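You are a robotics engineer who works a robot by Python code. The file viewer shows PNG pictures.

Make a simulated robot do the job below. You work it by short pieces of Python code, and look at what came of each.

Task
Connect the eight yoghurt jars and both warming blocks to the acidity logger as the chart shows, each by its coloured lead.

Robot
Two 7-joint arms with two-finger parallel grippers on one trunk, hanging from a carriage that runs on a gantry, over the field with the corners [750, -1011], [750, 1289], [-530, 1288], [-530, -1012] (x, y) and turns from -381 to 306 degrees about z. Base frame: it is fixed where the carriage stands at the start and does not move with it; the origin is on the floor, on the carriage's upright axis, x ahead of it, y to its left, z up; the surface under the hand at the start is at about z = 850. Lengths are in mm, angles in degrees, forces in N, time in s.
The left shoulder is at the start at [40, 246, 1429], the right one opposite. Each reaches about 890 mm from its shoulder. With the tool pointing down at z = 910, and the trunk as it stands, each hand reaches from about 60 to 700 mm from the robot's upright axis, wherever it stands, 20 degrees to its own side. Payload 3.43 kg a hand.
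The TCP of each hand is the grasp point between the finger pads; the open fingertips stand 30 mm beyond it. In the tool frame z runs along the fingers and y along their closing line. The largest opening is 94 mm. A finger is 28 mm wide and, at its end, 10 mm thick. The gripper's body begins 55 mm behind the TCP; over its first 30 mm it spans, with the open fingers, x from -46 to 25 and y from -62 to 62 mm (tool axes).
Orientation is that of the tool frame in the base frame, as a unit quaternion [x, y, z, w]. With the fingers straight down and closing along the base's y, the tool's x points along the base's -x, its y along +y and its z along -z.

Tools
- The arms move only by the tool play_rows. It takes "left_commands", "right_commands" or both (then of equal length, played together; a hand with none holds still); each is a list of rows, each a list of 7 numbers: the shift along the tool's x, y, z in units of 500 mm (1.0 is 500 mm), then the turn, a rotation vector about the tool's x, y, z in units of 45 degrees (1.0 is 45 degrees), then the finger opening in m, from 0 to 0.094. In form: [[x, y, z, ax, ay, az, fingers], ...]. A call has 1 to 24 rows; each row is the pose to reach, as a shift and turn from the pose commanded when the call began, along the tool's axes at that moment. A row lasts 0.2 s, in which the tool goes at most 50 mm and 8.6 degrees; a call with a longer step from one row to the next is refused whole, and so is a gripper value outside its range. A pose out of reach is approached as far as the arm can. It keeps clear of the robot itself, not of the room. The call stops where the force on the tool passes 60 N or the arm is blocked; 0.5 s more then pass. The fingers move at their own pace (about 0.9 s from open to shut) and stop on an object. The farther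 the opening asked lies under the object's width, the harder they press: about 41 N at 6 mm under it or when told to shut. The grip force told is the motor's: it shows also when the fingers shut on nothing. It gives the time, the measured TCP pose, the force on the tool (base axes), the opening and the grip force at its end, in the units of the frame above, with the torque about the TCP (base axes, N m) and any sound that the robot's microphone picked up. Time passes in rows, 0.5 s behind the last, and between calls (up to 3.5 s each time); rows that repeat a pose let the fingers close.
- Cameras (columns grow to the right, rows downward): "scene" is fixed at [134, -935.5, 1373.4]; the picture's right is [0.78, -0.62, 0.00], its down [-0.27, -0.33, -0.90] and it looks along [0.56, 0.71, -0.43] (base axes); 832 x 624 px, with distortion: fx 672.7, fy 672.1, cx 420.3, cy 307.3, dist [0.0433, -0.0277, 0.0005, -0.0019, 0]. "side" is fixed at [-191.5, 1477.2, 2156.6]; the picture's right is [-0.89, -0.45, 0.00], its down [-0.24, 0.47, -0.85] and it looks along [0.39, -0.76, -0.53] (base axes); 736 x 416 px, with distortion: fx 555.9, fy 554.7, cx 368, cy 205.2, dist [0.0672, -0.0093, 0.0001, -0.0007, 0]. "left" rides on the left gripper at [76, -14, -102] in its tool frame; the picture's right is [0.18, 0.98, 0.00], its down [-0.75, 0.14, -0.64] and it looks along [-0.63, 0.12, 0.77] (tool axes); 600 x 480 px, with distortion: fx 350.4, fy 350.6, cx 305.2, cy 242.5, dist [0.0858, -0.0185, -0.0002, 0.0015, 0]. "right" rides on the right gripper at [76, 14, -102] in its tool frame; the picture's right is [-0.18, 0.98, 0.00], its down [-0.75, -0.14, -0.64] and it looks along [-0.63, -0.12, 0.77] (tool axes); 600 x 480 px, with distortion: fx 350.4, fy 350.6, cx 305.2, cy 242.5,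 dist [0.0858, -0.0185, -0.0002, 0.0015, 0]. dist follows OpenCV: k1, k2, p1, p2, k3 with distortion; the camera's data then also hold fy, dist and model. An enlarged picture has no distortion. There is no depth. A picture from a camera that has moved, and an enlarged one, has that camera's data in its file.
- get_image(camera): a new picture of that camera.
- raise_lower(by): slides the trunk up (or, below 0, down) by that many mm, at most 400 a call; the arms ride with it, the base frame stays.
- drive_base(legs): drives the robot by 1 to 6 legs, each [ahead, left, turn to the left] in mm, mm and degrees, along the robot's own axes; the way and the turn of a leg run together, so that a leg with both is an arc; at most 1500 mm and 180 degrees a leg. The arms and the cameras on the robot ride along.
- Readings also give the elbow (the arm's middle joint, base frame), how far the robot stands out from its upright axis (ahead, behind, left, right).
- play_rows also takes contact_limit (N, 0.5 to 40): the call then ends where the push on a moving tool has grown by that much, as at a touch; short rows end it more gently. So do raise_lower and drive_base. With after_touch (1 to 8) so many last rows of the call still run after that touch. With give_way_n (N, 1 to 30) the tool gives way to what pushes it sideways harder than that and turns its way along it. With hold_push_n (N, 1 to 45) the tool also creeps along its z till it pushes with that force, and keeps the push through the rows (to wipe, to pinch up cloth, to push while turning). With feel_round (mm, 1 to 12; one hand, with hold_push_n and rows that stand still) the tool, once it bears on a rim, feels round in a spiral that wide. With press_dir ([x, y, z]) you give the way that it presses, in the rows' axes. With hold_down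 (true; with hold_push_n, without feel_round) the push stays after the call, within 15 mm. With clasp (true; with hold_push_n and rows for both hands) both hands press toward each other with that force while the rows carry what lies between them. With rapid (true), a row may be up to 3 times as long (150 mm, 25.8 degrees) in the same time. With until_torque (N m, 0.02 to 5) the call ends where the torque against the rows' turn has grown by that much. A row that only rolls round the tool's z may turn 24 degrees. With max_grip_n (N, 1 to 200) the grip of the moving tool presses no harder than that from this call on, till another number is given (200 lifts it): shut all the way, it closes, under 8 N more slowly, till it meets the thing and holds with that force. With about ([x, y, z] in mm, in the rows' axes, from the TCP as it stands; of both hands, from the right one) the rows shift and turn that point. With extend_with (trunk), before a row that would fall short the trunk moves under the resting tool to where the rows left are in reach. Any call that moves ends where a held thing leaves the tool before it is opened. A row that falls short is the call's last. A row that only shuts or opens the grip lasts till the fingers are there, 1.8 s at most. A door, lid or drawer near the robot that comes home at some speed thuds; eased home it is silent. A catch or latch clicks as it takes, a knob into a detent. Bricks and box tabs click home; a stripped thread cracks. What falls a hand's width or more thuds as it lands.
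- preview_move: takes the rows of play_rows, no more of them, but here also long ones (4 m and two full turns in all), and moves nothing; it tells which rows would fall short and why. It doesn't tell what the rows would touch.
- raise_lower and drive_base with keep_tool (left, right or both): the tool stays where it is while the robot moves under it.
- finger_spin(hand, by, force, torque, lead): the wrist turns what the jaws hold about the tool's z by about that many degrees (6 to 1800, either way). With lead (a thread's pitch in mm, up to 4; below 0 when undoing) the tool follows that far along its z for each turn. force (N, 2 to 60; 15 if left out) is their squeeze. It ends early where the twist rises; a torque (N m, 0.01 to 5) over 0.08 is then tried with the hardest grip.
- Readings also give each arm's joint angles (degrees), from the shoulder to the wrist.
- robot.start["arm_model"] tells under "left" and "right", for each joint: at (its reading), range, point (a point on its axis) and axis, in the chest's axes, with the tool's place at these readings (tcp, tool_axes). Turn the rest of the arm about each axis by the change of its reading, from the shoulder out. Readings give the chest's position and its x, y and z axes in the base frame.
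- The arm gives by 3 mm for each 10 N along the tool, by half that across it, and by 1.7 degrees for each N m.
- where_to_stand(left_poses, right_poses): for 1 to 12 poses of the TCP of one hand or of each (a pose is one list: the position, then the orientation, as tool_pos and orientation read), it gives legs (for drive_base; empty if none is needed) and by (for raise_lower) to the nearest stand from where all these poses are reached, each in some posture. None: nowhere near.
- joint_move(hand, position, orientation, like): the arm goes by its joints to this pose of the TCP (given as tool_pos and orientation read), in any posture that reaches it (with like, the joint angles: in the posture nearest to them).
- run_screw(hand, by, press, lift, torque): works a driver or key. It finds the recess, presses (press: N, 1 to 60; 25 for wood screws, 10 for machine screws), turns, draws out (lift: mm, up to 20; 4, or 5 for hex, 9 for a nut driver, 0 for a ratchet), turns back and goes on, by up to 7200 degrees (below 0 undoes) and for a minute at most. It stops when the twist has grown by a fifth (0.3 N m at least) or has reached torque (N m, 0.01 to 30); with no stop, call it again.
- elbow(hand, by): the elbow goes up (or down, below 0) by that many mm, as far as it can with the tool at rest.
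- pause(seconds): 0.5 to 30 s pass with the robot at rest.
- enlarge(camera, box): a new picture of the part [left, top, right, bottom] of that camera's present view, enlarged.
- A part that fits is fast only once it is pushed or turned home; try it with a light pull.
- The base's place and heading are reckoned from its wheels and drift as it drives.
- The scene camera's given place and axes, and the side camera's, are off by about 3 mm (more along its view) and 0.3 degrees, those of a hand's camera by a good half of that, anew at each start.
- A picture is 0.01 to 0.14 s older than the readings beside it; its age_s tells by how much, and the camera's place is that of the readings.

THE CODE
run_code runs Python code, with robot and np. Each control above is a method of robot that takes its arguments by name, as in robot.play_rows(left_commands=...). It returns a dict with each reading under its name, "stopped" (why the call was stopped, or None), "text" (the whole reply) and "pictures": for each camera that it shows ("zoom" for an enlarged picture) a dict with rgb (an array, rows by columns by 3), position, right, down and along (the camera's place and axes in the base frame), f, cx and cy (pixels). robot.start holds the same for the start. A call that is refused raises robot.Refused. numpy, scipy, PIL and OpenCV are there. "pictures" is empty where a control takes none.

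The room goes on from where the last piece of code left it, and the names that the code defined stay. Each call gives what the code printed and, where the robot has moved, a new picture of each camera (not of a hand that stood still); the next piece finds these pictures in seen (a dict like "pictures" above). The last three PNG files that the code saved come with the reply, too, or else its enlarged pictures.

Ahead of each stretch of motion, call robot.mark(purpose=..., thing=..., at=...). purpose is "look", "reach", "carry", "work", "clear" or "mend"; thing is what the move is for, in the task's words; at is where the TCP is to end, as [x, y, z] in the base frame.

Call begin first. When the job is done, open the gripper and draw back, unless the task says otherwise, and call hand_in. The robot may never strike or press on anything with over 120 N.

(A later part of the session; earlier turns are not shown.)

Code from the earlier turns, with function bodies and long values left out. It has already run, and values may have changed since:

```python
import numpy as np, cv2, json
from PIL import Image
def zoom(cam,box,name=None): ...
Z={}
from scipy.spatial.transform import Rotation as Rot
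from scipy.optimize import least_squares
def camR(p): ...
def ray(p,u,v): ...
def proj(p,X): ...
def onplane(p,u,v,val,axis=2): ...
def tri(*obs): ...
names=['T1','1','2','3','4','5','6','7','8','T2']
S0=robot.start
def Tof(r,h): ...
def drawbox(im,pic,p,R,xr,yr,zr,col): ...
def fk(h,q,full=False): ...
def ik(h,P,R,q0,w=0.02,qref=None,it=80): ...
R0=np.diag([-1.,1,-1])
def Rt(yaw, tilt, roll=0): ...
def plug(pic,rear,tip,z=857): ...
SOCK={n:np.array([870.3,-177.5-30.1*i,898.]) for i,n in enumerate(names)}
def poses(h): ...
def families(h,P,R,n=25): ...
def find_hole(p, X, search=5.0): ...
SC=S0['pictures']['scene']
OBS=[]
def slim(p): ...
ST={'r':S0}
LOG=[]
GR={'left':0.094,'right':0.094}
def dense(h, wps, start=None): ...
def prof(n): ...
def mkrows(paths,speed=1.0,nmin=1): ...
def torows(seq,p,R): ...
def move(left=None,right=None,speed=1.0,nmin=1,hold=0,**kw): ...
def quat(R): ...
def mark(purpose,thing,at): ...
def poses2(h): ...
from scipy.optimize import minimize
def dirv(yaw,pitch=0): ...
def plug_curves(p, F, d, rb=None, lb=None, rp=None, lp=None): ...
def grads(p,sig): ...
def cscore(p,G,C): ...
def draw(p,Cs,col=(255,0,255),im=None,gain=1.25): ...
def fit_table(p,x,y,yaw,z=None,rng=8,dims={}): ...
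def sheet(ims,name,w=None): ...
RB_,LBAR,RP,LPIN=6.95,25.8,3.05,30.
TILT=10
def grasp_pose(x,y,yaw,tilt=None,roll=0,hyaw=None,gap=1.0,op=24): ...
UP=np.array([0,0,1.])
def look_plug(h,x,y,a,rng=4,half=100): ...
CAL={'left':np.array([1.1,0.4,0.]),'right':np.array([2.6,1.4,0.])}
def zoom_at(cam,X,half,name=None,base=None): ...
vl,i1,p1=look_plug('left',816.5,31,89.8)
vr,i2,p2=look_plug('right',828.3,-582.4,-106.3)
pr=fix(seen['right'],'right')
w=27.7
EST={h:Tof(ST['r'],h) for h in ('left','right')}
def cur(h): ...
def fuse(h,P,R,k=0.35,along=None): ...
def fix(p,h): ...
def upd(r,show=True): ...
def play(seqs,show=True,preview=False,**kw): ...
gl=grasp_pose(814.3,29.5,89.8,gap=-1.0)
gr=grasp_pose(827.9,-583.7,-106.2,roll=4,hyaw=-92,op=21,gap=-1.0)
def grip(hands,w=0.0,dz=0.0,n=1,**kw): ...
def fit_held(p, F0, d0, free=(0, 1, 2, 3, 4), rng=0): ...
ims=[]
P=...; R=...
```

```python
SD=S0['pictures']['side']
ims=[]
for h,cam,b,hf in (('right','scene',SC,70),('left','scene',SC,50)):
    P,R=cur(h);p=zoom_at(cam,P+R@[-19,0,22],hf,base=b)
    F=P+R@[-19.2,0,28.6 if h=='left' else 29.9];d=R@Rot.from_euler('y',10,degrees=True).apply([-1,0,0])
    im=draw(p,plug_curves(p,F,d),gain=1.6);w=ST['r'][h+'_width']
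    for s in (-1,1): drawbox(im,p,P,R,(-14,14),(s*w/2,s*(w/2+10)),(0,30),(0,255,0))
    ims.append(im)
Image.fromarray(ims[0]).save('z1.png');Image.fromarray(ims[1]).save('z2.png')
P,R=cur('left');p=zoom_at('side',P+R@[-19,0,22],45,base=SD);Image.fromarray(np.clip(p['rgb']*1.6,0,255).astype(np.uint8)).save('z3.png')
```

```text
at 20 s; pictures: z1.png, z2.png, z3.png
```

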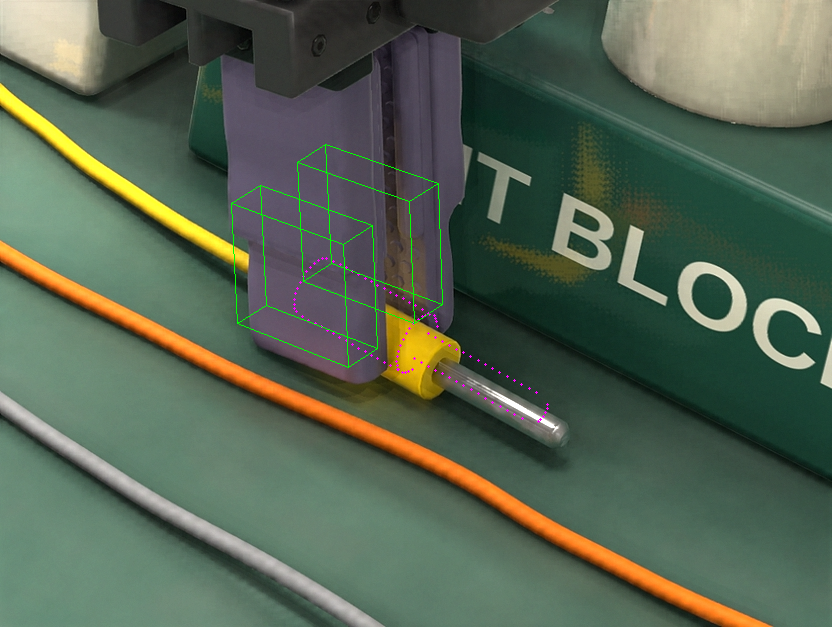

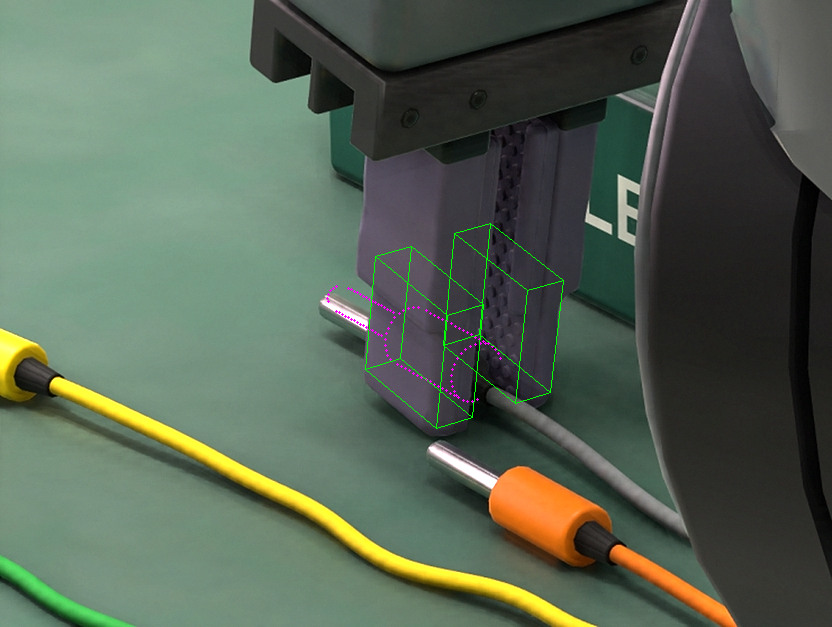

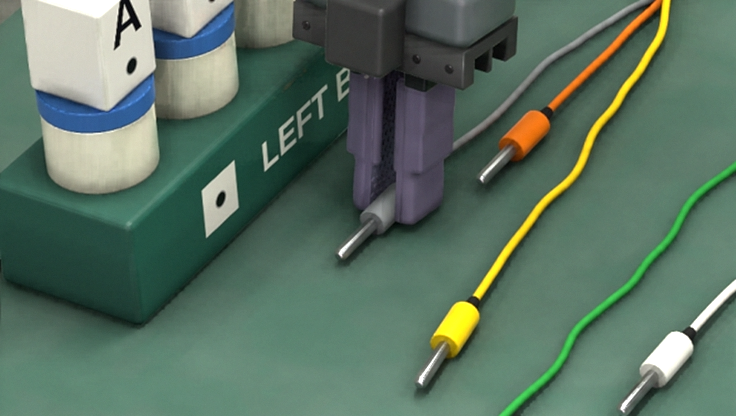

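```python
RI=Rt(0,TILT)
pl,Rl=cur('left');pr,Rr_=cur('right')
mark('carry','grey lead to the left block and yellow lead to socket 1',[790,20,940])
move(left=[(pl+[-4,0,22],Rl),([795,12,935],Rt(50,TILT)),([788,20,940],RI)],
     right=[(pr+[-8,0,22],Rr_),([795,-520,950],Rt(-75,TILT,2)),([775,-400,960],Rt(-35,TILT)),([785,-265,960],RI)],speed=0.85)
```

```text
t=23.8 stopped=None
 left: [787.6  21.4 939.9] yaw 0.2 roll -0.2 tilt 10.0 F [0.5, 0.3, -0.5] T [-0.01, 0.02, -0.03] w 12.1 g 41.7 q [-4, 2, 19, 93, -35, -79, 17]
 right: [ 786.  -264.   961.7] yaw -0.1 roll -0.1 tilt 10.0 F [-0.1, -0.5, -0.1] T [0.0, 0.02, 0.0] w 12.9 g 40.3 q [14, -3, -46, 79, -10, -84, 55] 
   left measured-aim [-0.4  1.4 -0.1]
   right measured-aim [1.  1.  1.7]
at 24 s; pictures: scene, right, left, side
```

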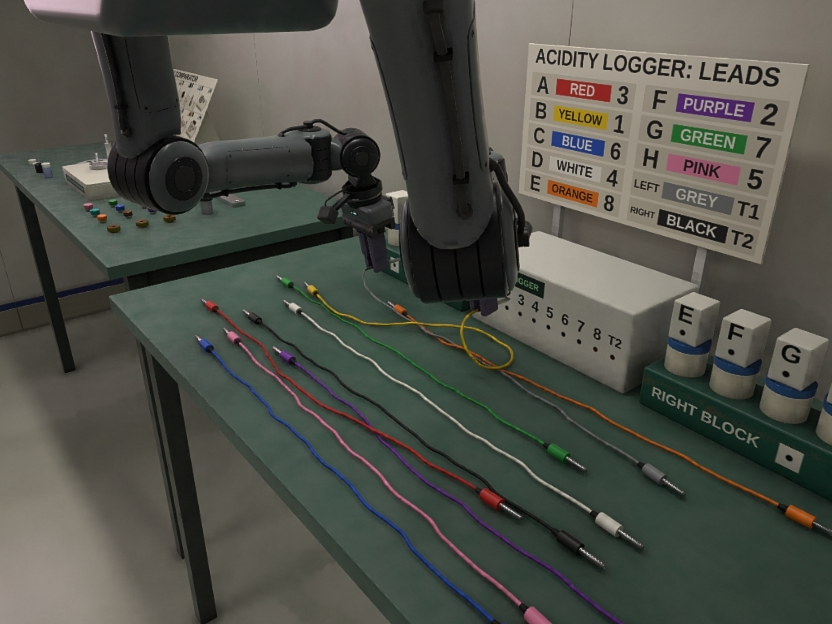

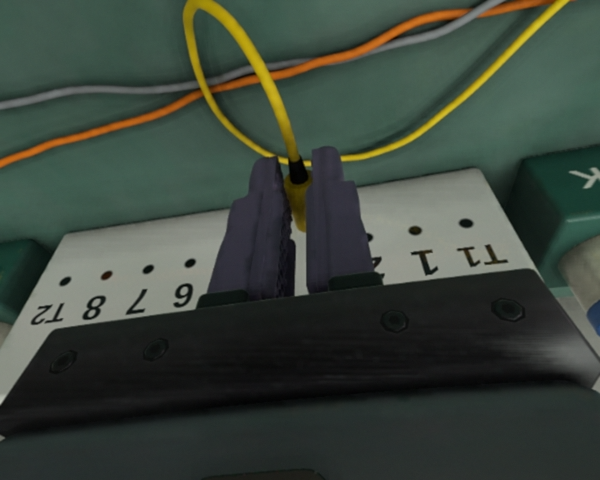

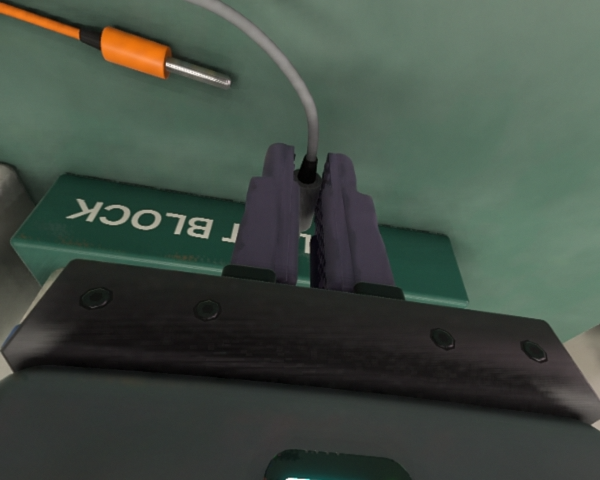

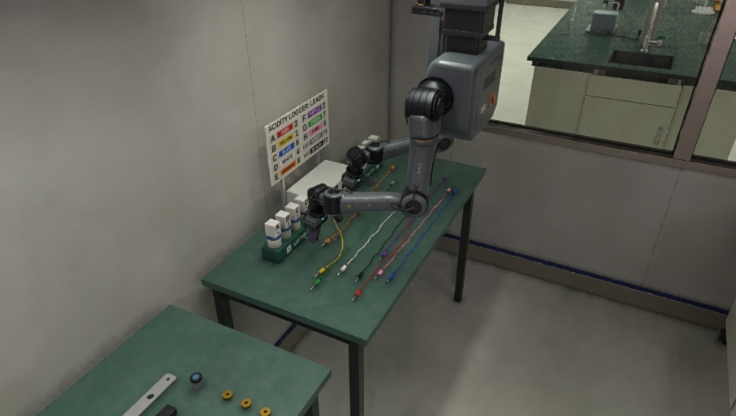

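```python
def see_sockets(cam,groups,half,tag,search=5,base=None,guess=None,save=None):
    ims=[];got=[]
    for grp in groups:
        g=guess or (lambda k:SOCK[k])
        p=zoom_at(cam,np.mean([g(k) for k in grp],0),half,base=base);im=np.clip(p['rgb']*1.3,0,255).astype(np.uint8)
        for k in grp:
            f=find_hole(p,g(k),search)
            if f is not None:
                got.append((tag,slim(p),k,f[0]));cv2.drawMarker(im,tuple(np.round(f[0]).astype(int)),(255,0,255),cv2.MARKER_CROSS,9)
                print(tag,k,round(f[1],2),onplane(p,*f[0],g(k)[0],0))
            else: print(tag,k,None)
        ims.append(im)
    if save: sheet(ims,save)
    return got
OBS+=see_sockets('right',[['T1','1'],['6','7','8','T2']],100,'right1',search=8,save='z1.png')
sd=see_sockets('side',[['A','B','LB']],50,'side',search=12,base=SD,save='z2.png')
P,R=cur('left');p=zoom_at('scene',P+R@[-49,0,40],60,base=SC);Image.fromarray(np.clip(p['rgb']*1.5,0,255).astype(np.uint8)).save('z3.png');Z['hl1']=p
```

```text
right1 T1 3.92 [ 870.3 -175.3  901.7]
right1 1 3.9 [ 870.3 -205.3  901.7]
right1 6 3.89 [ 870.3 -355.1  902. ]
right1 7 3.9 [ 870.3 -384.9  902.1]
right1 8 3.91 [ 870.3 -414.8  902.2]
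right1 T2 3.89 [ 870.3 -444.8  902.2]
side A 3.9 [889.   98.8 968.6]
side B 3.83 [889.   32.3 968.8]
side LB 2.88 [871.   65.  877.1]
at 24 s; pictures: z1.png, z2.png, z3.png
```

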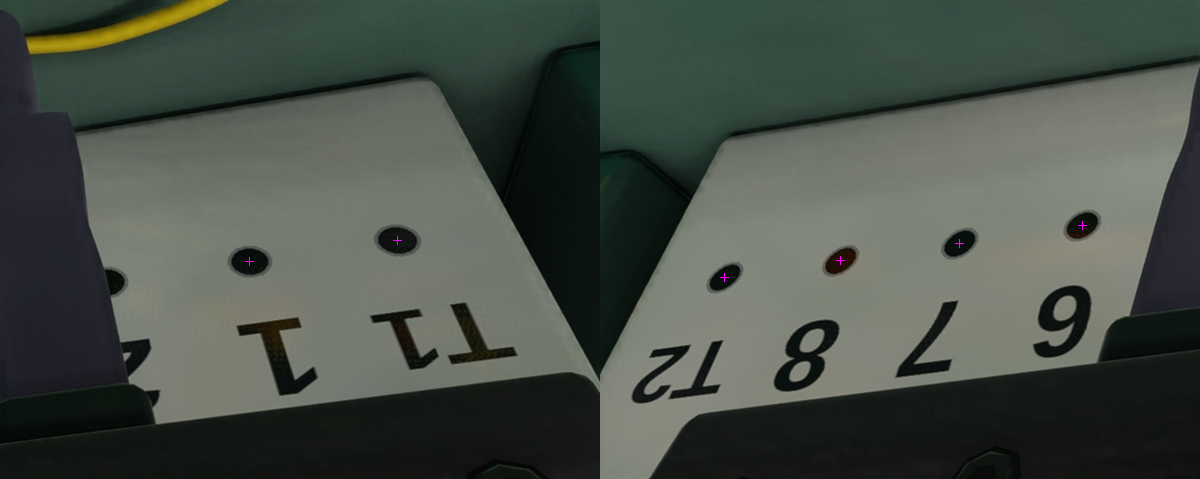

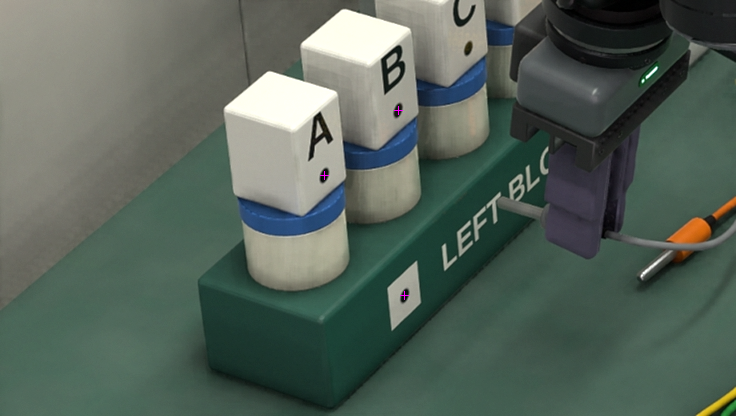

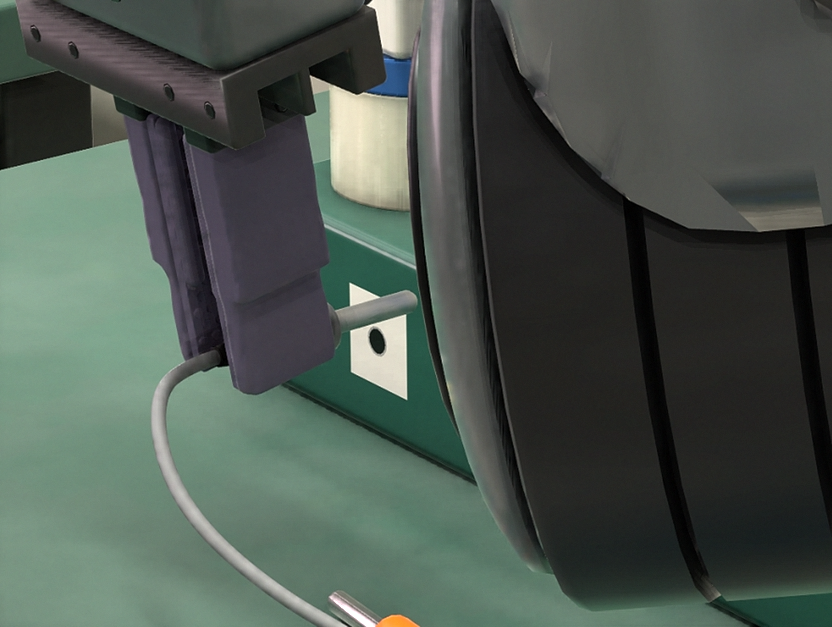

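```python
OBS+=[o for o in sd if o[2]!='LB']
pside=sd[0][1]
OBS.append(('side',pside,'LB',np.array([404.5,296.])));OBS.append(('side',pside,'C',np.array([468.5,47.5])))
# housing screws: tie the cameras to the tools
def blob(p,u,v,r=14):
    return np.array([u,v],float)
TOBS=[]  # (camera, picture, hand, tcp pose, feature, uv)
for i,uv in enumerate([(35.5,33.5),(73,50),(168.5,92),(209,110)]): TOBS.append(('scene',slim(Z['hl1']),'left',cur('left'),3-i,np.array(uv)))
ims=[]
for h,uvs in (('left',[(96,298),(208,309.5),(443,339),(534,351)]),('right',[(63,362),(156,349.5),(394.5,321),(508,309)])):
    p=fix(robot.get_image(camera=h)['pictures'][h],h);P,R=cur(h)
    for i,uv in enumerate(uvs):
        o,d=ray(p,*uv);o=R.T@(o-P);d=R.T@d;print(h,i,o+d*(25-o[0])/d[0])
P,R=cur('left')
for t in TOBS:
    o,d=ray(t[1],*t[5]);o=R.T@(o-P);d=R.T@d;print('scene',t[4],o+d*(25-o[0])/d[0])
names_all=list(SOCK)
def layout(v):
    th,xl,yl,zl,sl,xa,ya,zj,sj,xe,ye,xlb,ylb,zb,xrb,yrb=v
    S={n:[xl,yl-sl*i,zl] for i,n in enumerate(names)}
    for i,n in enumerate('ABCD'): S[n]=[xa,ya-sj*i,zj]
    for i,n in enumerate('EFGH'): S[n]=[xe,ye-sj*i,zj]
    S['LB']=[xlb,ylb,zb];S['RB']=[xrb,yrb,zb]
    Rz=Rot.from_euler('z',th,degrees=True).as_matrix();c=np.array([870,-313,0])
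    return {k:c+Rz@(np.array(x)-c) for k,x in S.items()}
L0=np.array([0,870.5,-175.5,901,30,889,109,970,66,889,-531,871,76,878,871,-696.])
def adj(p,t,w,drift=None):
    q=dict(p);C=camR(p);pos=np.array(p['position'])+C@t;C=C@Rot.from_rotvec(np.radians(w)).as_matrix()
    if drift is not None:
        Rz=Rot.from_euler('z',drift[2],degrees=True).as_matrix();c=np.array([360,-314,0.]);pos=c+Rz@(pos-c)+[drift[0],drift[1],0];C=Rz@C
    q['position']=pos;q['right'],q['down'],q['along']=C.T;return q
def BA(verbose=True):
    stops=sorted({o[0] for o in OBS if o[0] not in('scene','side')})
    def unpack(x):
        c={k:x[19+6*i:25+6*i] for i,k in enumerate(['scene','side','left','right'])}
        s={k:x[43+6*i:49+6*i] for i,k in enumerate(stops)}
        return layout(x[:16]),x[16:19],c,s
    def cam(tag,p,dr,c,s):
        if tag in('scene','side'): return adj(p,c[tag][:3],c[tag][3:],dr)
        h='left' if tag.startswith('left') else 'right';e=c[h]+s[tag]
        if tag=='left0': return adj(p,e[:3]+CAL[h],e[3:],dr)
        return adj(p,e[:3],e[3:])
    def res(x,detail=False):
        S,dr,c,s=unpack(x);r=[]
        for tag,p,k,uv in OBS:
            q=cam(tag,p,dr,c,s);e=(proj(q,S[k])-uv)*np.linalg.norm(S[k]-q['position'])/q['f']
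            r+=list(e/(0.4 if tag=='side' else 0.12))
            if detail and np.abs(e).max()>0.3: print(tag,k,np.round(e,2).tolist())
        r+=list((x[:16]-L0)/np.array([1,20,20,10,.01,20,20,10,.3,20,20,20,20,10,20,20]))
        r+=[(x[5]-x[9])/0.3,(x[11]-x[14])/0.3,((x[5]-x[11])-(x[9]-x[14]))/0.1]
        r+=list(dr/[5,5,.5])
        for k in('scene','side'): r+=list(c[k]/[2,2,4,.25,.25,.25])
        for k in('left','right'): r+=list(c[k]/[.4,.6,1.7,.15,.15,.15])
        for k in stops: r+=list(s[k]/[.5,.5,.5,.08,.08,.08])
        for h,k,X,sg in FIX: r+=list((S[k]-X)/sg)
        return np.array(r)
    x0=np.r_[L0,np.zeros(27+6*len(stops))];o=least_squares(res,x0,loss='soft_l1',f_scale=2)
    S,dr,c,s=unpack(o.x);sig=np.sqrt(np.diag(np.linalg.inv(o.jac.T@o.jac)))
    if verbose:
        res(o.x,True);print('layout',np.round(o.x[:16],2).tolist(),'\nsig',np.round(sig[:16],2).tolist(),'\ndrift',dr,{k:np.round(v,2).tolist() for k,v in c.items()})
    return S,dr,c
FIX=[]
SK,DR,CC=BA()
def fx(p,cam): return adj(p,CC[cam][:3],CC[cam][3:],DR)
tip,e=tri((fx(Z['hl1'],'scene'),414,298.5),(fx(pside,'side'),499,200.5));P,R=cur('left')
print('tip',tip,e,'in tool',R.T@(tip-P),'LB',SK['LB'])
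for t in TOBS:
    o,d=ray(fx(t[1],'scene'),*t[5]);o=R.T@(o-P);d=R.T@d;print('scene',t[4],o+d*(25-o[0])/d[0])
```

```text
left 0 [ 25.  -40.6 -62.6]
left 1 [ 25.  -22.1 -62.5]
left 2 [ 25.   22.6 -62.7]
left 3 [ 25.   41.  -62.7]
right 0 [ 25.  -36.2 -66.2]
right 1 [ 25.  -18.9 -66.2]
right 2 [ 25.   22.7 -66.1]
right 3 [ 25.   39.8 -66. ]
scene 3 [ 25.   40.8 -61.2]
scene 2 [ 25.   23.  -61.3]
scene 1 [ 25.  -20.6 -61.4]
scene 0 [ 25.  -38.5 -61.4]
layout [0.08, 870.62, -175.18, 901.35, 30.0, 888.6, 108.86, 970.34, 66.02, 888.57, -531.14, 870.59, 75.83, 879.33, 870.57, -696.13] 
sig [0.17, 1.37, 0.86, 1.03, 0.01, 1.4, 0.91, 1.05, 0.06, 1.42, 0.9, 1.39, 0.91, 1.07, 1.41, 0.92] 
drift [1.8 0.4 0. ] {'scene': [-1.57, -2.11, 4.84, 0.03, -0.02, -0.15], 'side': [-0.05, 0.14, 2.44, -0.11, -0.11, -0.01], 'left': [-0.07, -0.02, -0.05, -0.01, -0.05, -0.13], 'right': [-0.01, -0.07, 0.23, 0.02, 0.02, 0.02]}
tip [843.7  22.3 914.7] [0.2, 0.2] in tool [-50.7   1.8  34.5] LB [870.1  75.8 879.3]
scene 3 [ 25.   41.2 -63.5]
scene 2 [ 25.   23.5 -63.5]
scene 1 [ 25.  -20.1 -63.8]
scene 0 [ 25.  -37.8 -63.8]
at 24 s; pictures: none, as the robot has not moved
```

```python
CP={}
for h,uvs in (('left',[(96,298),(208,309.5),(443,339),(534,351),(309,165)]),('right',[(63,362),(156,349.5),(394.5,321),(508,309),(296,168)])):
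    ims=[]
    for i,(u,v) in enumerate(uvs):
        p=fix(zoom(h,[int(u-50),int(v-40),int(u+50),int(v+40)]),h);CP[h,i]=p
        im=np.clip((p['rgb']/255.)**0.6*330,0,255).astype(np.uint8)
        ims.append(im[120:360,180:420] if i<4 else im)
    g=np.vstack([np.hstack(ims[:2]),np.hstack(ims[2:4])]);sheet([g,ims[4]],h+'.png')
im=np.clip((Z['g1']['rgb']/255.)**0.6*330,0,255).astype(np.uint8)[200:290,200:360]
im2=np.clip((Z['hl1']['rgb']/255.)**0.6*330,0,255).astype(np.uint8)[10:130,10:250]
sheet([cv2.resize(im,None,fx=4,fy=4,interpolation=cv2.INTER_CUBIC),cv2.resize(im2,None,fx=4,fy=4,interpolation=cv2.INTER_CUBIC)],'z1.png')
```

```text
at 24 s; pictures: left.png, right.png, z1.png
```

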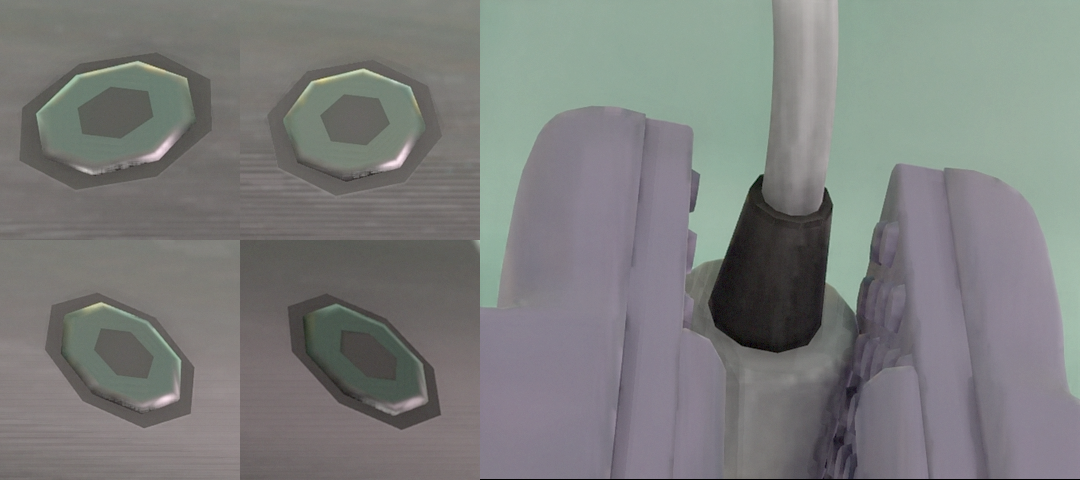

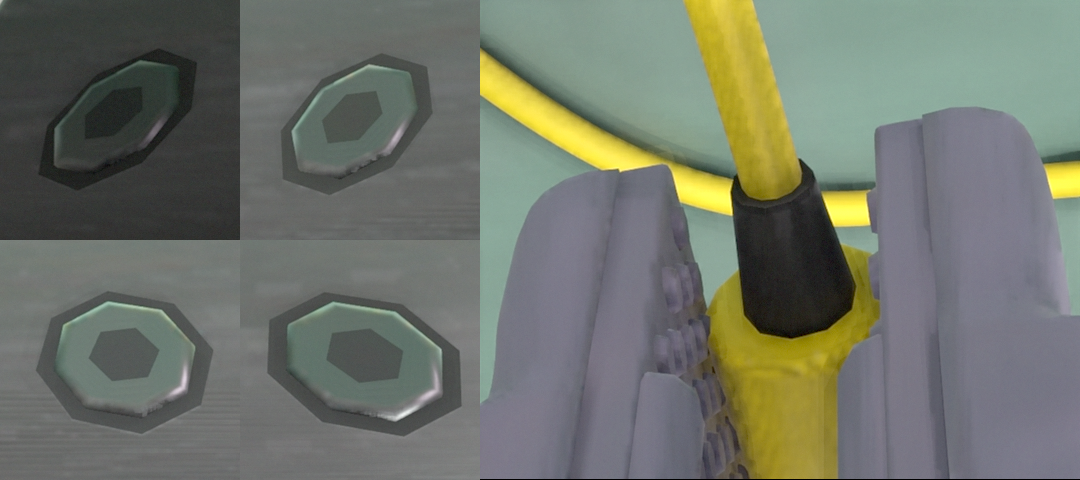

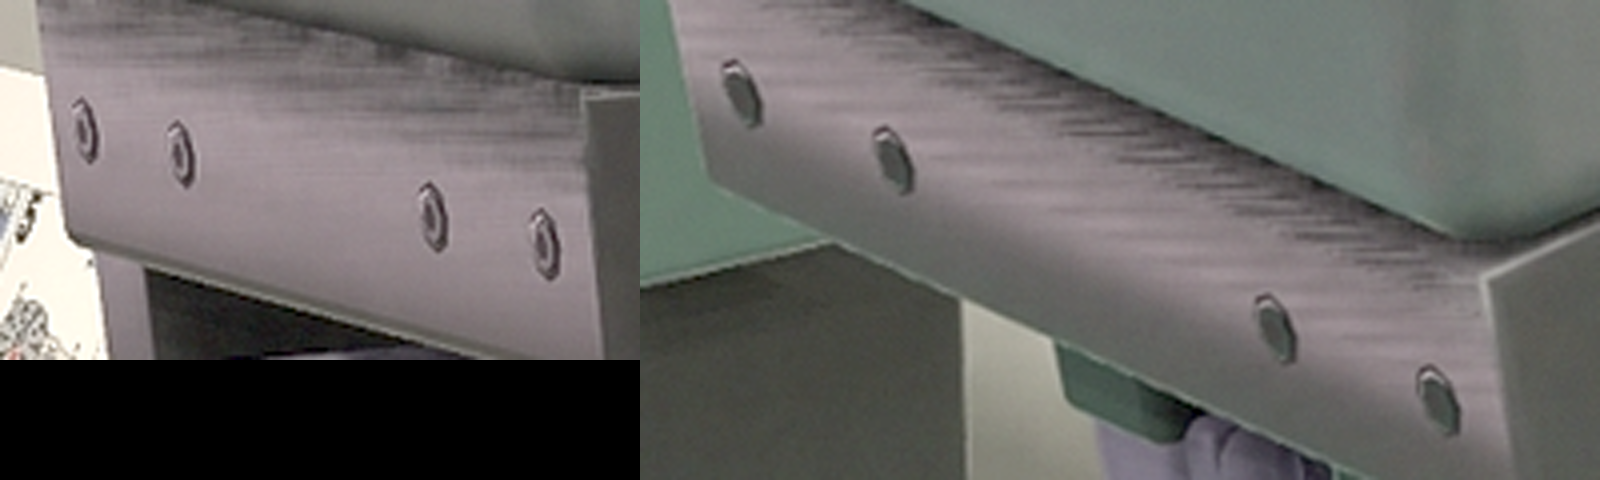

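```python
TOBS=[]
HX={'left':[(115.5,112),(114.5,119.5),(124,113.5),(128.5,115)],'right':[(113.5,112),(112,117),(124,115),(125,115)]}
FG={'left':[(166,117),(464,169)],'right':[(139,170),(442,118)]}
for h in HX:
    for i,q in enumerate(HX[h]): TOBS.append((h,slim(CP[h,i]),None,cur(h),i,np.array(q)+[180,120],0))
    for i,q in enumerate(FG[h]): TOBS.append((h,slim(CP[h,4]),None,cur(h),4+i,np.array(q,float),ST['r'][h+'_width']))
for i,uv in enumerate([(35.5,33.5),(73.25,50.25),(168.75,92.25),(209.5,110.5)]): TOBS.append(('scene',slim(Z['hl1']),'left1',cur('left'),3-i,np.array(uv)-0.375,0))
for i,uv in enumerate([(221,233),(245,238.75),(308,254.25),(336,261)]): TOBS.append(('scene0',slim(Z['g1']),'right0',Tof(S0,'right'),3-i,np.array(uv)-0.375,0))
CAL0={h:CAL[h].copy() for h in CAL}
def BA(verbose=True):
    stops=sorted({o[0] for o in OBS if o[0] not in('scene','side')}|{t[2] for t in TOBS if t[2]})
    def unpack(x):
        c={k:x[19+6*i:25+6*i] for i,k in enumerate(['scene','side','left','right'])}
        s={k:x[50+6*i:56+6*i] for i,k in enumerate(stops)}
        return layout(x[:16]),x[16:19],c,s
    def cam(tag,p,dr,c,s):
        if tag in('scene','side'): return adj(p,c[tag][:3],c[tag][3:],dr)
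        h='left' if tag.startswith('left') else 'right';e=c[h]+s[tag]-p.get('cc',np.zeros(6))
        if tag=='left0': return adj(p,e[:3]+CAL0[h],e[3:],dr)
        return adj(p,e[:3],e[3:])
    T0=np.array([25.5,39.5,21.7,-63.6,14,29.5,4.])
    def res(x,detail=False):
        S,dr,c,s=unpack(x);r=[]
        for tag,p,k,uv in OBS:
            q=cam(tag,p,dr,c,s);e=(proj(q,S[k])-uv)*np.linalg.norm(S[k]-q['position'])/q['f']
            r+=list(e/(0.4 if tag=='side' else 0.12))
            if detail and np.abs(e).max()>0.35: print(tag,k,np.round(e,2).tolist())
        xs,a,b,zs,xf,zf,df=x[43:50]
        for tag,p,st,(P,R),i,uv,w in TOBS:
            f=[xs,[-a,-b,b,a][i],zs] if i<4 else [xf,(w/2+df)*(-1 if i==4 else 1),zf]
            X=P+R@f+(s[st][:3] if st else 0);k=tag.rstrip('0')
            q=adj(p,c[k][:3],c[k][3:],dr if tag in('scene','side') else None)
            e=(proj(q,X)-uv)*np.linalg.norm(X-q['position'])/q['f'];r+=list(e/(0.05 if (i<4 and k!='scene') else 0.15))
            if detail and np.abs(e).max()>0.2: print('tool',tag,i,np.round(e,2).tolist())
        r+=list((x[43:50]-T0)/[.5,3,3,3,.8,.8,3])
        r+=list((x[:16]-L0)/np.array([1,20,20,10,.01,20,20,10,.3,20,20,20,20,10,20,20]))
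        r+=[(x[5]-x[9])/0.3,(x[11]-x[14])/0.3,((x[5]-x[11])-(x[9]-x[14]))/0.1]
        r+=list(dr/[5,5,.5])
        for k in('scene','side'): r+=list(c[k]/[2.5,2.5,5,.25,.25,.25])
        for k in('left','right'): r+=list((c[k]+np.r_[CAL0[k],0,0,0])/[1.7,1.7,3,.17,.17,.17])
        for k in stops: r+=list(s[k]/[.5,.5,.5,.08,.08,.08])
        for h,k,X,sg in FIX: r+=list((S[k]-X)/sg)
        return np.array(r)
    x0=np.r_[L0,np.zeros(27),T0,np.zeros(6*len(stops))];o=least_squares(res,x0,loss='soft_l1',f_scale=2)
    S,dr,c,s=unpack(o.x);sig=np.sqrt(np.diag(np.linalg.inv(o.jac.T@o.jac)))
    if verbose:
        res(o.x,True);print('layout',np.round(o.x[:16],2).tolist(),'\nsig',np.round(sig[:16],2).tolist(),'\ntool',o.x[43:50],'drift',dr,{k:np.round(v,2).tolist() for k,v in c.items()},{k:np.round(v[:3],1).tolist() for k,v in s.items()})
    return S,dr,c
SK,DR,CC=BA()
tip,e=tri((fx(Z['hl1'],'scene'),414,298.5),(fx(pside,'side'),499,200.5));P,R=cur('left')
print('tip',tip,e,'in tool',R.T@(tip-P),'LB',SK['LB'],'1',SK['1'])
# barrel front edge and strain relief of the held plugs, from the hand cameras
for h,q in (('left',(317,196)),('right',(293,183))):
    p=adj(CP[h,4],CC[h][:3],CC[h][3:]);P,R=cur(h);o,d=ray(p,*q);o=R.T@(o-P);d=R.T@d
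    print(h,[o+d*(z-o[2])/d[2] for z in (22,24)])
```

```text
tool right 5 [0.24, -0.1]
layout [-0.05, 869.66, -176.54, 900.69, 30.0, 887.62, 107.47, 969.69, 66.01, 887.55, -532.5, 869.62, 74.43, 878.68, 869.57, -697.49] 
sig [0.09, 0.72, 0.54, 1.02, 0.01, 0.73, 0.61, 1.03, 0.06, 0.75, 0.6, 0.77, 0.61, 1.05, 0.8, 0.63] 
tool [ 25.3  39.3  21.6 -63.6  14.8  29.5   4. ] drift [-0.3 -0.6 -0.1] {'scene': [-2.28, -1.43, 6.11, 0.05, 0.06, -0.15], 'side': [-0.25, 0.23, 3.43, -0.12, -0.14, 0.02], 'left': [0.01, 1.06, 1.53, -0.02, -0.07, -0.07], 'right': [-1.65, -2.1, -0.04, -0.11, 0.06, 0.05]} {'left0': [-0.1, -0.2, -0.1], 'left1': [-0.3, 0.0, -0.4], 'right0': [0.2, 0.0, 0.2], 'right1': [0.0, 0.4, 0.1]}
tip [843.5  21.  914.1] [0.2, 0.2] in tool [-50.3   0.4  35.1] LB [870.   74.4 878.7] 1 [ 869.8 -206.5  900.7]
left [array([14.7, -0.1, 22. ]), array([13.8,  0.2, 24. ])]
right [array([15.7,  0.5, 22. ]), array([14.7,  0.3, 24. ])]
at 24 s; pictures: none, as the robot has not moved
```

```python
def fix(p,h):
    if h not in CAL: return adj(p,CC[h][:3],CC[h][3:],DR)|{'orig':slim(p)}
    q=dict(p);pm,rm=Tof(ST['r'],h);pe,re=EST[h];D=re@rm.T;C=D@camR(p)
    q['position']=pe+D@(np.array(p['position'])-pm)+C@CAL0[h];q['right'],q['down'],q['along']=C.T
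    q=adj(q,CC[h][:3],CC[h][3:]);q['cc']=CC[h].copy();q['tcp']=(pe.copy(),re.copy());return q
SOCK.update(SK)
def bright(p,g=0.75): return np.clip((p['rgb']/255.)**g*290,0,255).astype(np.uint8)
def held_curves(p,h,F,pitch=None):
    P,R=cur(h);d=R@Rot.from_euler('y',TILT if pitch is None else pitch,degrees=True).apply([-1,0,0])
    return plug_curves(p,P+R@np.array(F,float),d)
P,R=cur('right')
p1=zoom_at('side',P+R@[-35,0,30],45,base=SD);p2=zoom_at('scene',P+R@[-35,0,30],50,base=SC)
F=[-20.5,0,30.5]
Image.fromarray(draw(p1,held_curves(p1,'right',F),im=bright(p1))).save('z1.png')
Image.fromarray(draw(p2,held_curves(p2,'right',F),im=bright(p2))).save('z2.png')
ims=[]
for h,F in (('left',[-20.8,0,29.5]),('right',[-20.5,0,30.5])):
    P,R=cur(h);p=zoom_at(h,P+R@[-3,0,24],60);ims.append(draw(p,held_curves(p,h,F),im=bright(p)));Z['held'+h]=p
sheet(ims,'z3.png')
```

```text
at 24 s; pictures: z1.png, z2.png, z3.png
```

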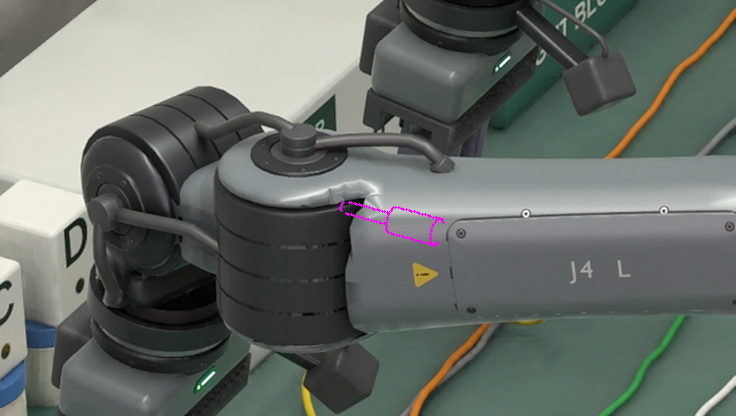

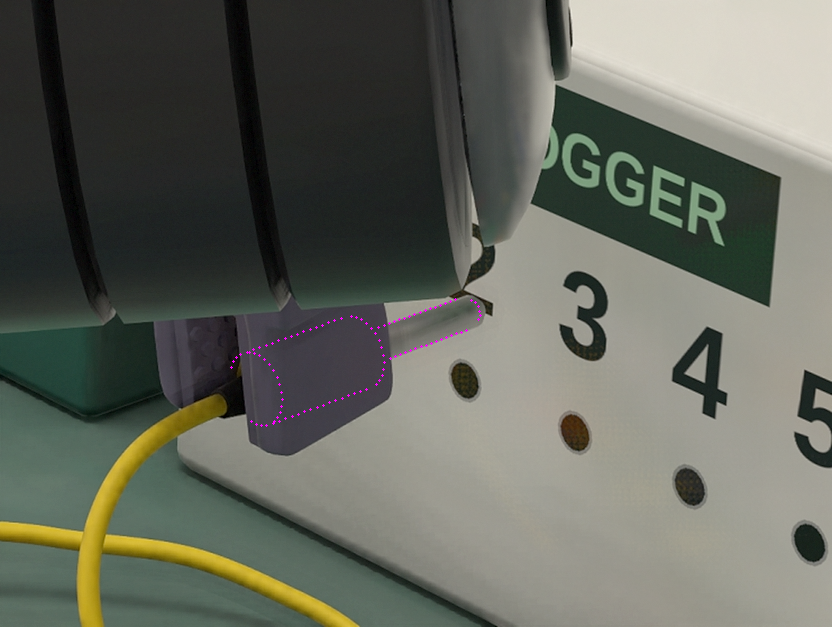

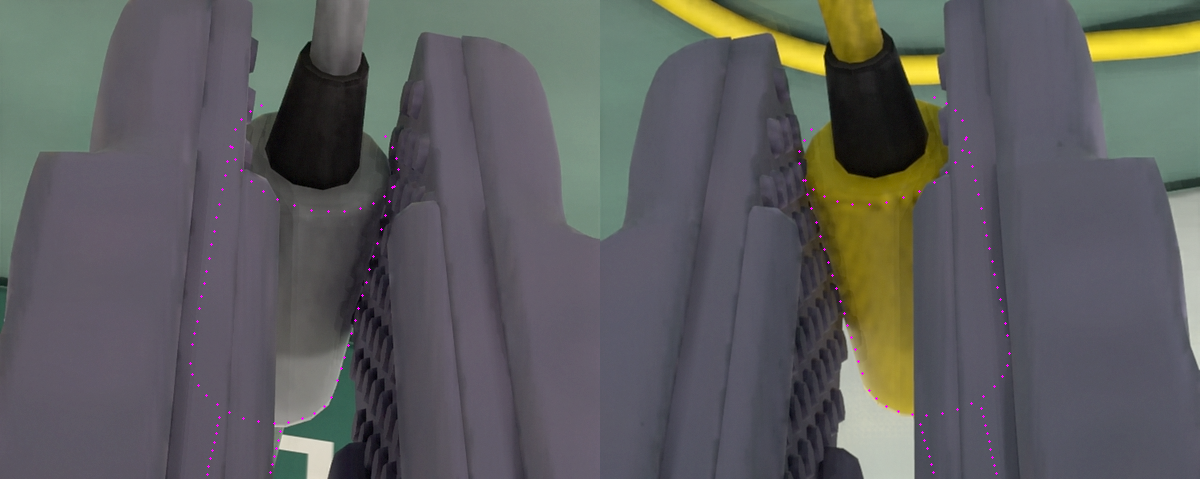

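```python
TIP={'left':np.array([-50.3,0.2,35.0]),'right':np.array([-50.5,0,35.3])}
OFF={'left':np.zeros(3),'right':np.zeros(3)}
def at_socket(h,k,depth,R=None):
    R=RI if R is None else R
    return SOCK[k]+OFF[h]+[depth,0,0]-R@TIP[h]
a=at_socket('left','LB',-5);b=at_socket('right','1',-5);print(a,b)
mark('carry','grey lead to the left block and yellow lead to socket 1',a)
move(left=[(a+[-12,-3,2],RI),(a,RI)],right=[(b+[-12,-3,2],RI),(b,RI)],nmin=5)
def check(h,k,cams=('scene','side'),name='z1.png'):
    ims=[];P,R=cur(h);ps={}
    for c in cams:
        p=zoom_at(c,SOCK[k]+[-12,0,0],60 if c=='scene' else 45,base=SC if c=='scene' else SD);ps[c]=p
        d=R@Rot.from_euler('y',TILT,degrees=True).apply([-1,0,0])
        im=draw(p,plug_curves(p,P+R@TIP[h]-LPIN*d,d)[2:4]+[SOCK[k][None]],im=bright(p))
        H,W=im.shape[:2];im=im[H//4:3*H//4,W//4:3*W//4];ims.append(cv2.resize(im,None,fx=1.6,fy=1.6,interpolation=cv2.INTER_CUBIC))
    sheet(ims,name);return ps
_=check('left','LB');_=check('right','1',name='z2.png')
```

```text
[809.4  74.2 904.4] [ 808.9 -206.5  926.7]
t=26.0 stopped=None
 left: [808.3  75.  905. ] yaw 0.3 roll -0.3 tilt 10.0 F [0.0, -0.1, -0.5] T [-0.01, -0.01, 0.0] w 12.1 g 40.7 q [2, 9, 20, 79, -35, -71, 16]
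 right: [ 808.2 -206.4  925.7] yaw -0.2 roll -0.1 tilt 10.0 F [0.0, 0.1, -0.5] T [0.02, 0.01, 0.01] w 12.9 g 41.1 q [24, -11, -51, 56, -14, -73, 65] 
   left measured-aim [-1.1  0.8  0.6]
   right measured-aim [-0.7  0.1 -1. ]
at 26 s; pictures: scene, right, left, side, z1.png, z2.png
```

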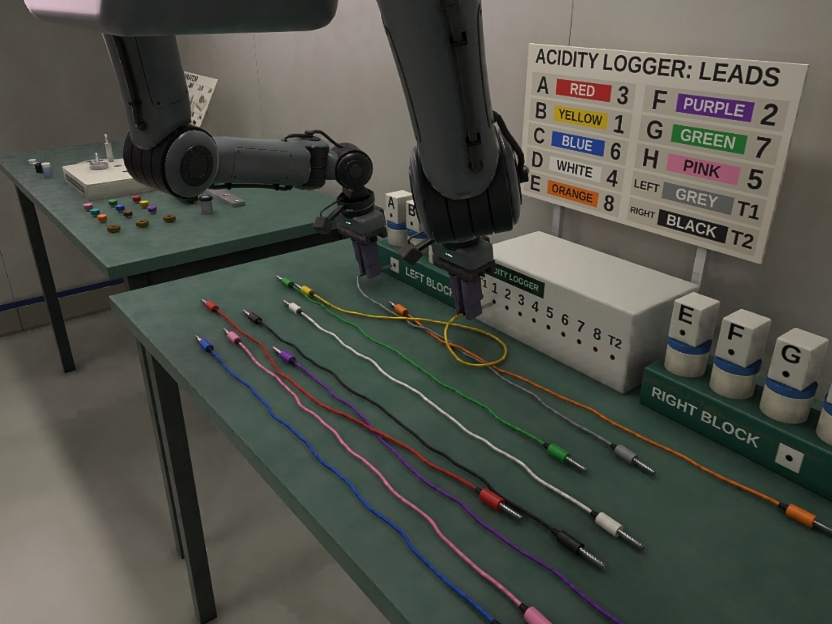

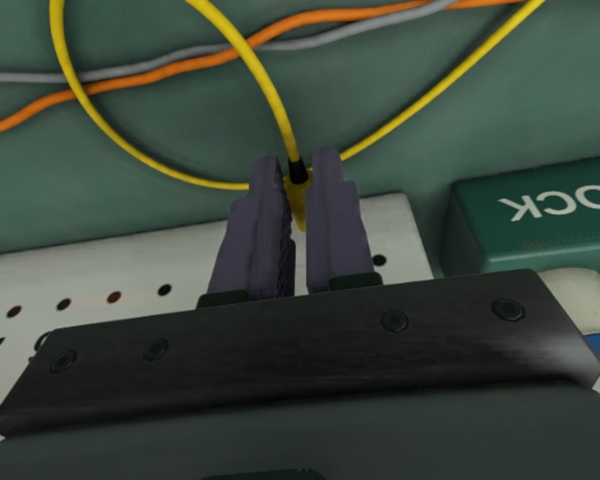

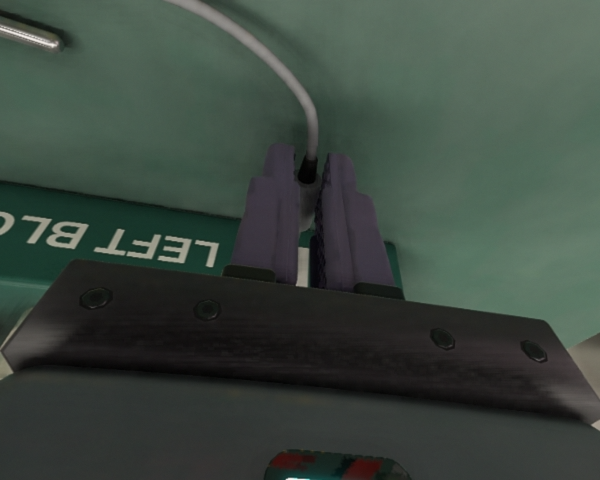

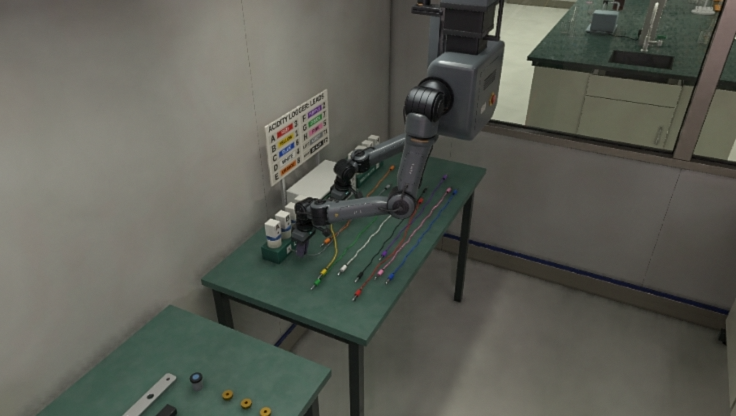

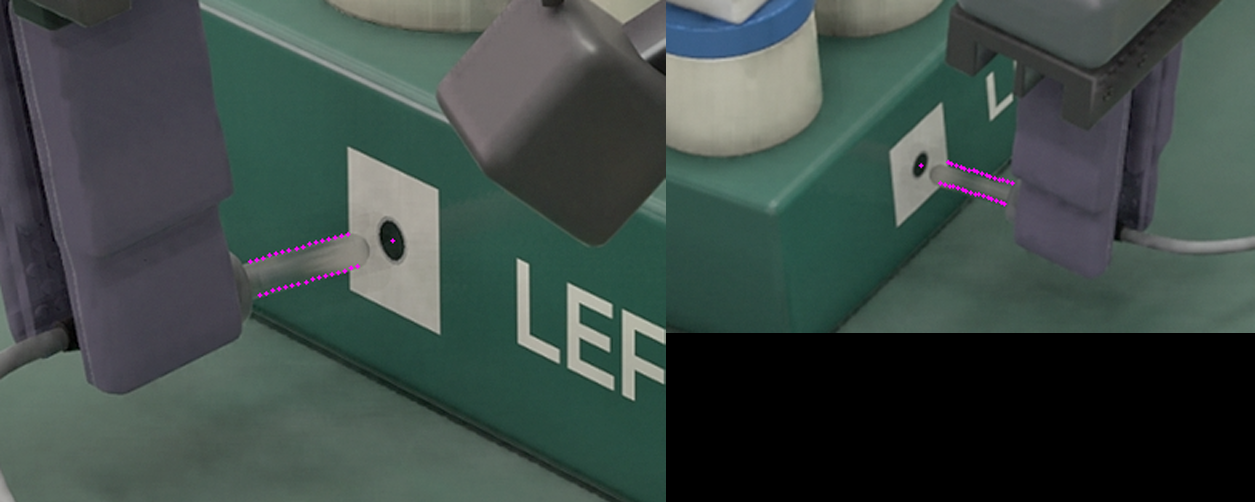

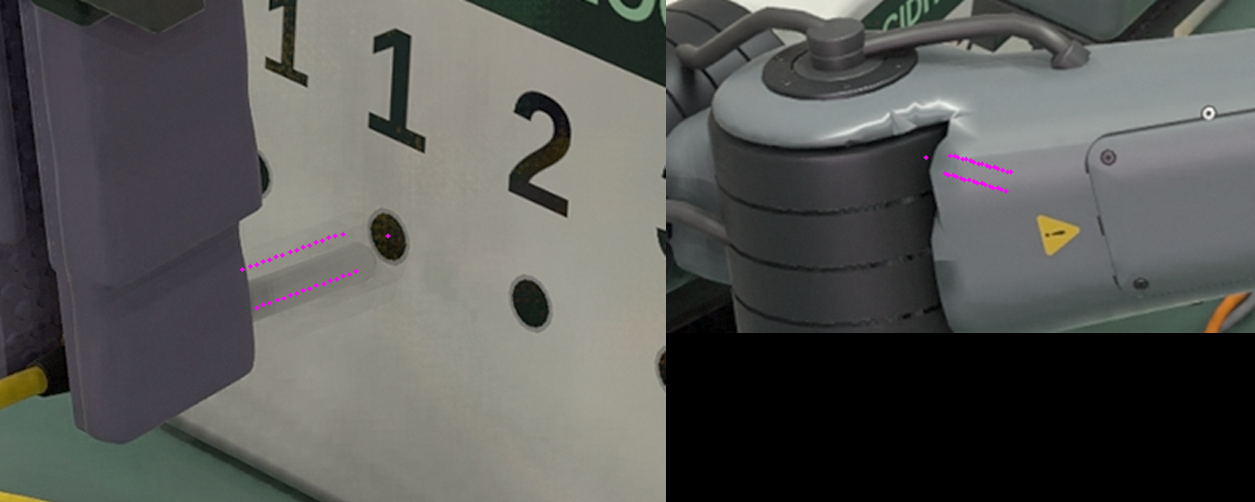

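```python
def locate(h,keys,half=130,search=4):
    # offset of the socket rows as seen now, relative to the model (base axes)
    obs=[]
    base=robot.get_image(camera=h)['pictures'][h];pb=fix(base,h)
    for k in keys:
        u,v=proj(pb,SOCK[k])
        if not(8<u<592 and 8<v<472): continue
        p=zoom_at(h,SOCK[k],60,base=base);f=find_hole(p,SOCK[k],search)
        if f is not None and abs(f[1]-3.9)<0.2: obs.append((slim(p),k,f[0]))
    if not obs: print(h,'no socket seen');return None,obs
    def res(x):
        r=[]
        for p,k,uv in obs: r+=list((proj(p,SOCK[k]+x[:3])-uv)*np.linalg.norm(SOCK[k]-p['position'])/p['f']/0.2)
        return np.r_[r,x[:3]/1.0]
    o=least_squares(res,np.zeros(3));print(h,'seen',[o_[1] for o_ in obs],'offset',np.round(o.x,2).tolist(),'rms',round(float(np.sqrt(np.mean(o.fun[:-3]**2))*0.2),2))
    return o.x,obs
off,ob=locate('right',['T1','4','5','6','7','8','T2'])
P,R=cur('right');print(P,Rot.from_matrix(R@R0.T).as_euler('ZXY',degrees=True))
p=zoom_at('right',P+R@[-3,0,24],60);i1=draw(p,held_curves(p,'right',[-20.5,0,30.5]),im=bright(p))
p=zoom_at('scene',P+R@[-20,0,10],60,base=SC);im=draw(p,held_curves(p,'right',[-20.9,0,30.1]),im=bright(p))
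for s in (-1,1): drawbox(im,p,P,R,(-14,14),(s*6.5,s*16.5),(0,30),(0,255,0))
im=draw(p,[P+np.array([[25.3,y,-63.6] for y in (-39.3,-21.6,21.6,39.3)])@R.T],im=im)
sheet([i1,im],'z1.png')
```

```text
right seen ['4', '5', '6', '7'] offset [0.88, -0.27, 1.67] rms 0.09
[ 808.7 -206.5  926.3] [ -0.1  -0.  -10. ]
at 26 s; pictures: z1.png
```

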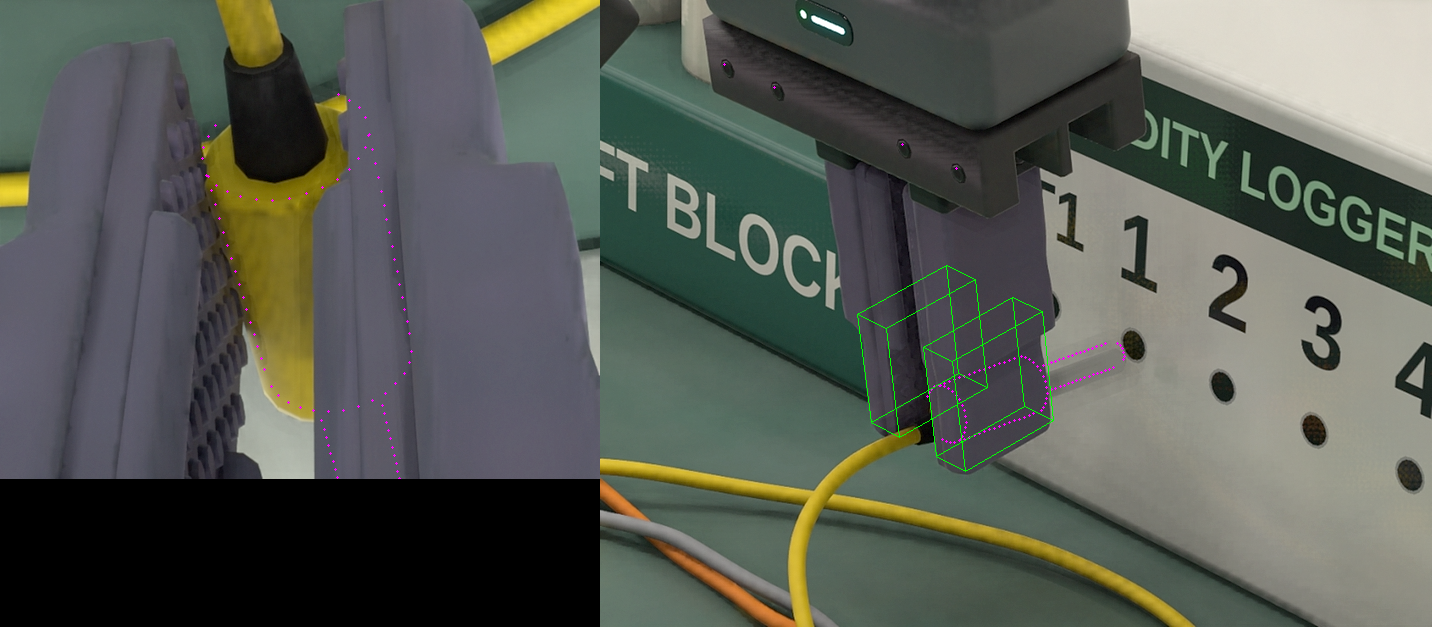

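```python
for i in range(2):
    r=robot.enlarge(camera='right',box=[250,150,350,230]);print(r.keys() if i==0 else '')
    print(r.get('right_tool_pos'),r.get('right_orientation'),r.get('left_tool_pos'),r['pictures']['zoom']['position'],r.get('time_s'))
r=robot.get_image(camera='right');print(r.keys(),r.get('right_tool_pos'),r['pictures']['right']['position'])
print(ST['r']['right_tool_pos'],ST['r']['right_orientation'],ST['r']['pictures'].keys(),seen['right']['position'])
def tcp_from_cam(p,h):
    C=camR(p);s=-1 if h=='left' else 1
    return C,np.array(p['position'])
for h in ['left','right']:
    P,R=Tof(S0,h);p=S0['pictures'][h];print(h,np.round(R.T@(p['position']-P),2).tolist(),np.round(R.T@camR(p),4).tolist())
    P,R=Tof(ST['r'],h);p=seen[h];print(h,np.round(R.T@(p['position']-P),2).tolist(),np.round(R.T@camR(p),4).tolist())
```

```text
dict_keys(['stopped', 'text', '6.01 times; it has an f, cx and cy of its own', 'pictures'])
None None None [ 716.6 -191.7 1013.6] None

None None None [ 716.6 -191.7 1013.6] None
dict_keys(['stopped', 'text', 'taken', 'pictures']) None [ 716.6 -191.7 1013.6]
[808.2, -206.4, 925.7] [0.002, 0.996, -0.001, 0.087] dict_keys([]) [ 716.6 -191.7 1013.6]
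left [76.2, -14.6, -102.47] [[0.185, -0.7531, -0.6314], [0.9827, 0.1404, 0.1205], [-0.0021, -0.6428, 0.7661]]
left [76.82, -13.87, -102.2] [[0.1843, -0.7534, -0.6312], [0.9829, 0.14, 0.1199], [-0.0019, -0.6425, 0.7663]]
right [75.99, 17.0, -103.75] [[-0.184, -0.7555, -0.6287], [0.9829, -0.1408, -0.1185], [0.0009, -0.6398, 0.7686]]
right [75.03, 14.17, -102.48] [[-0.1838, -0.7545, -0.63], [0.983, -0.1412, -0.1177], [-0.0002, -0.6409, 0.7676]]
at 26 s; pictures: 120_zoom.png, 121_zoom.png
```

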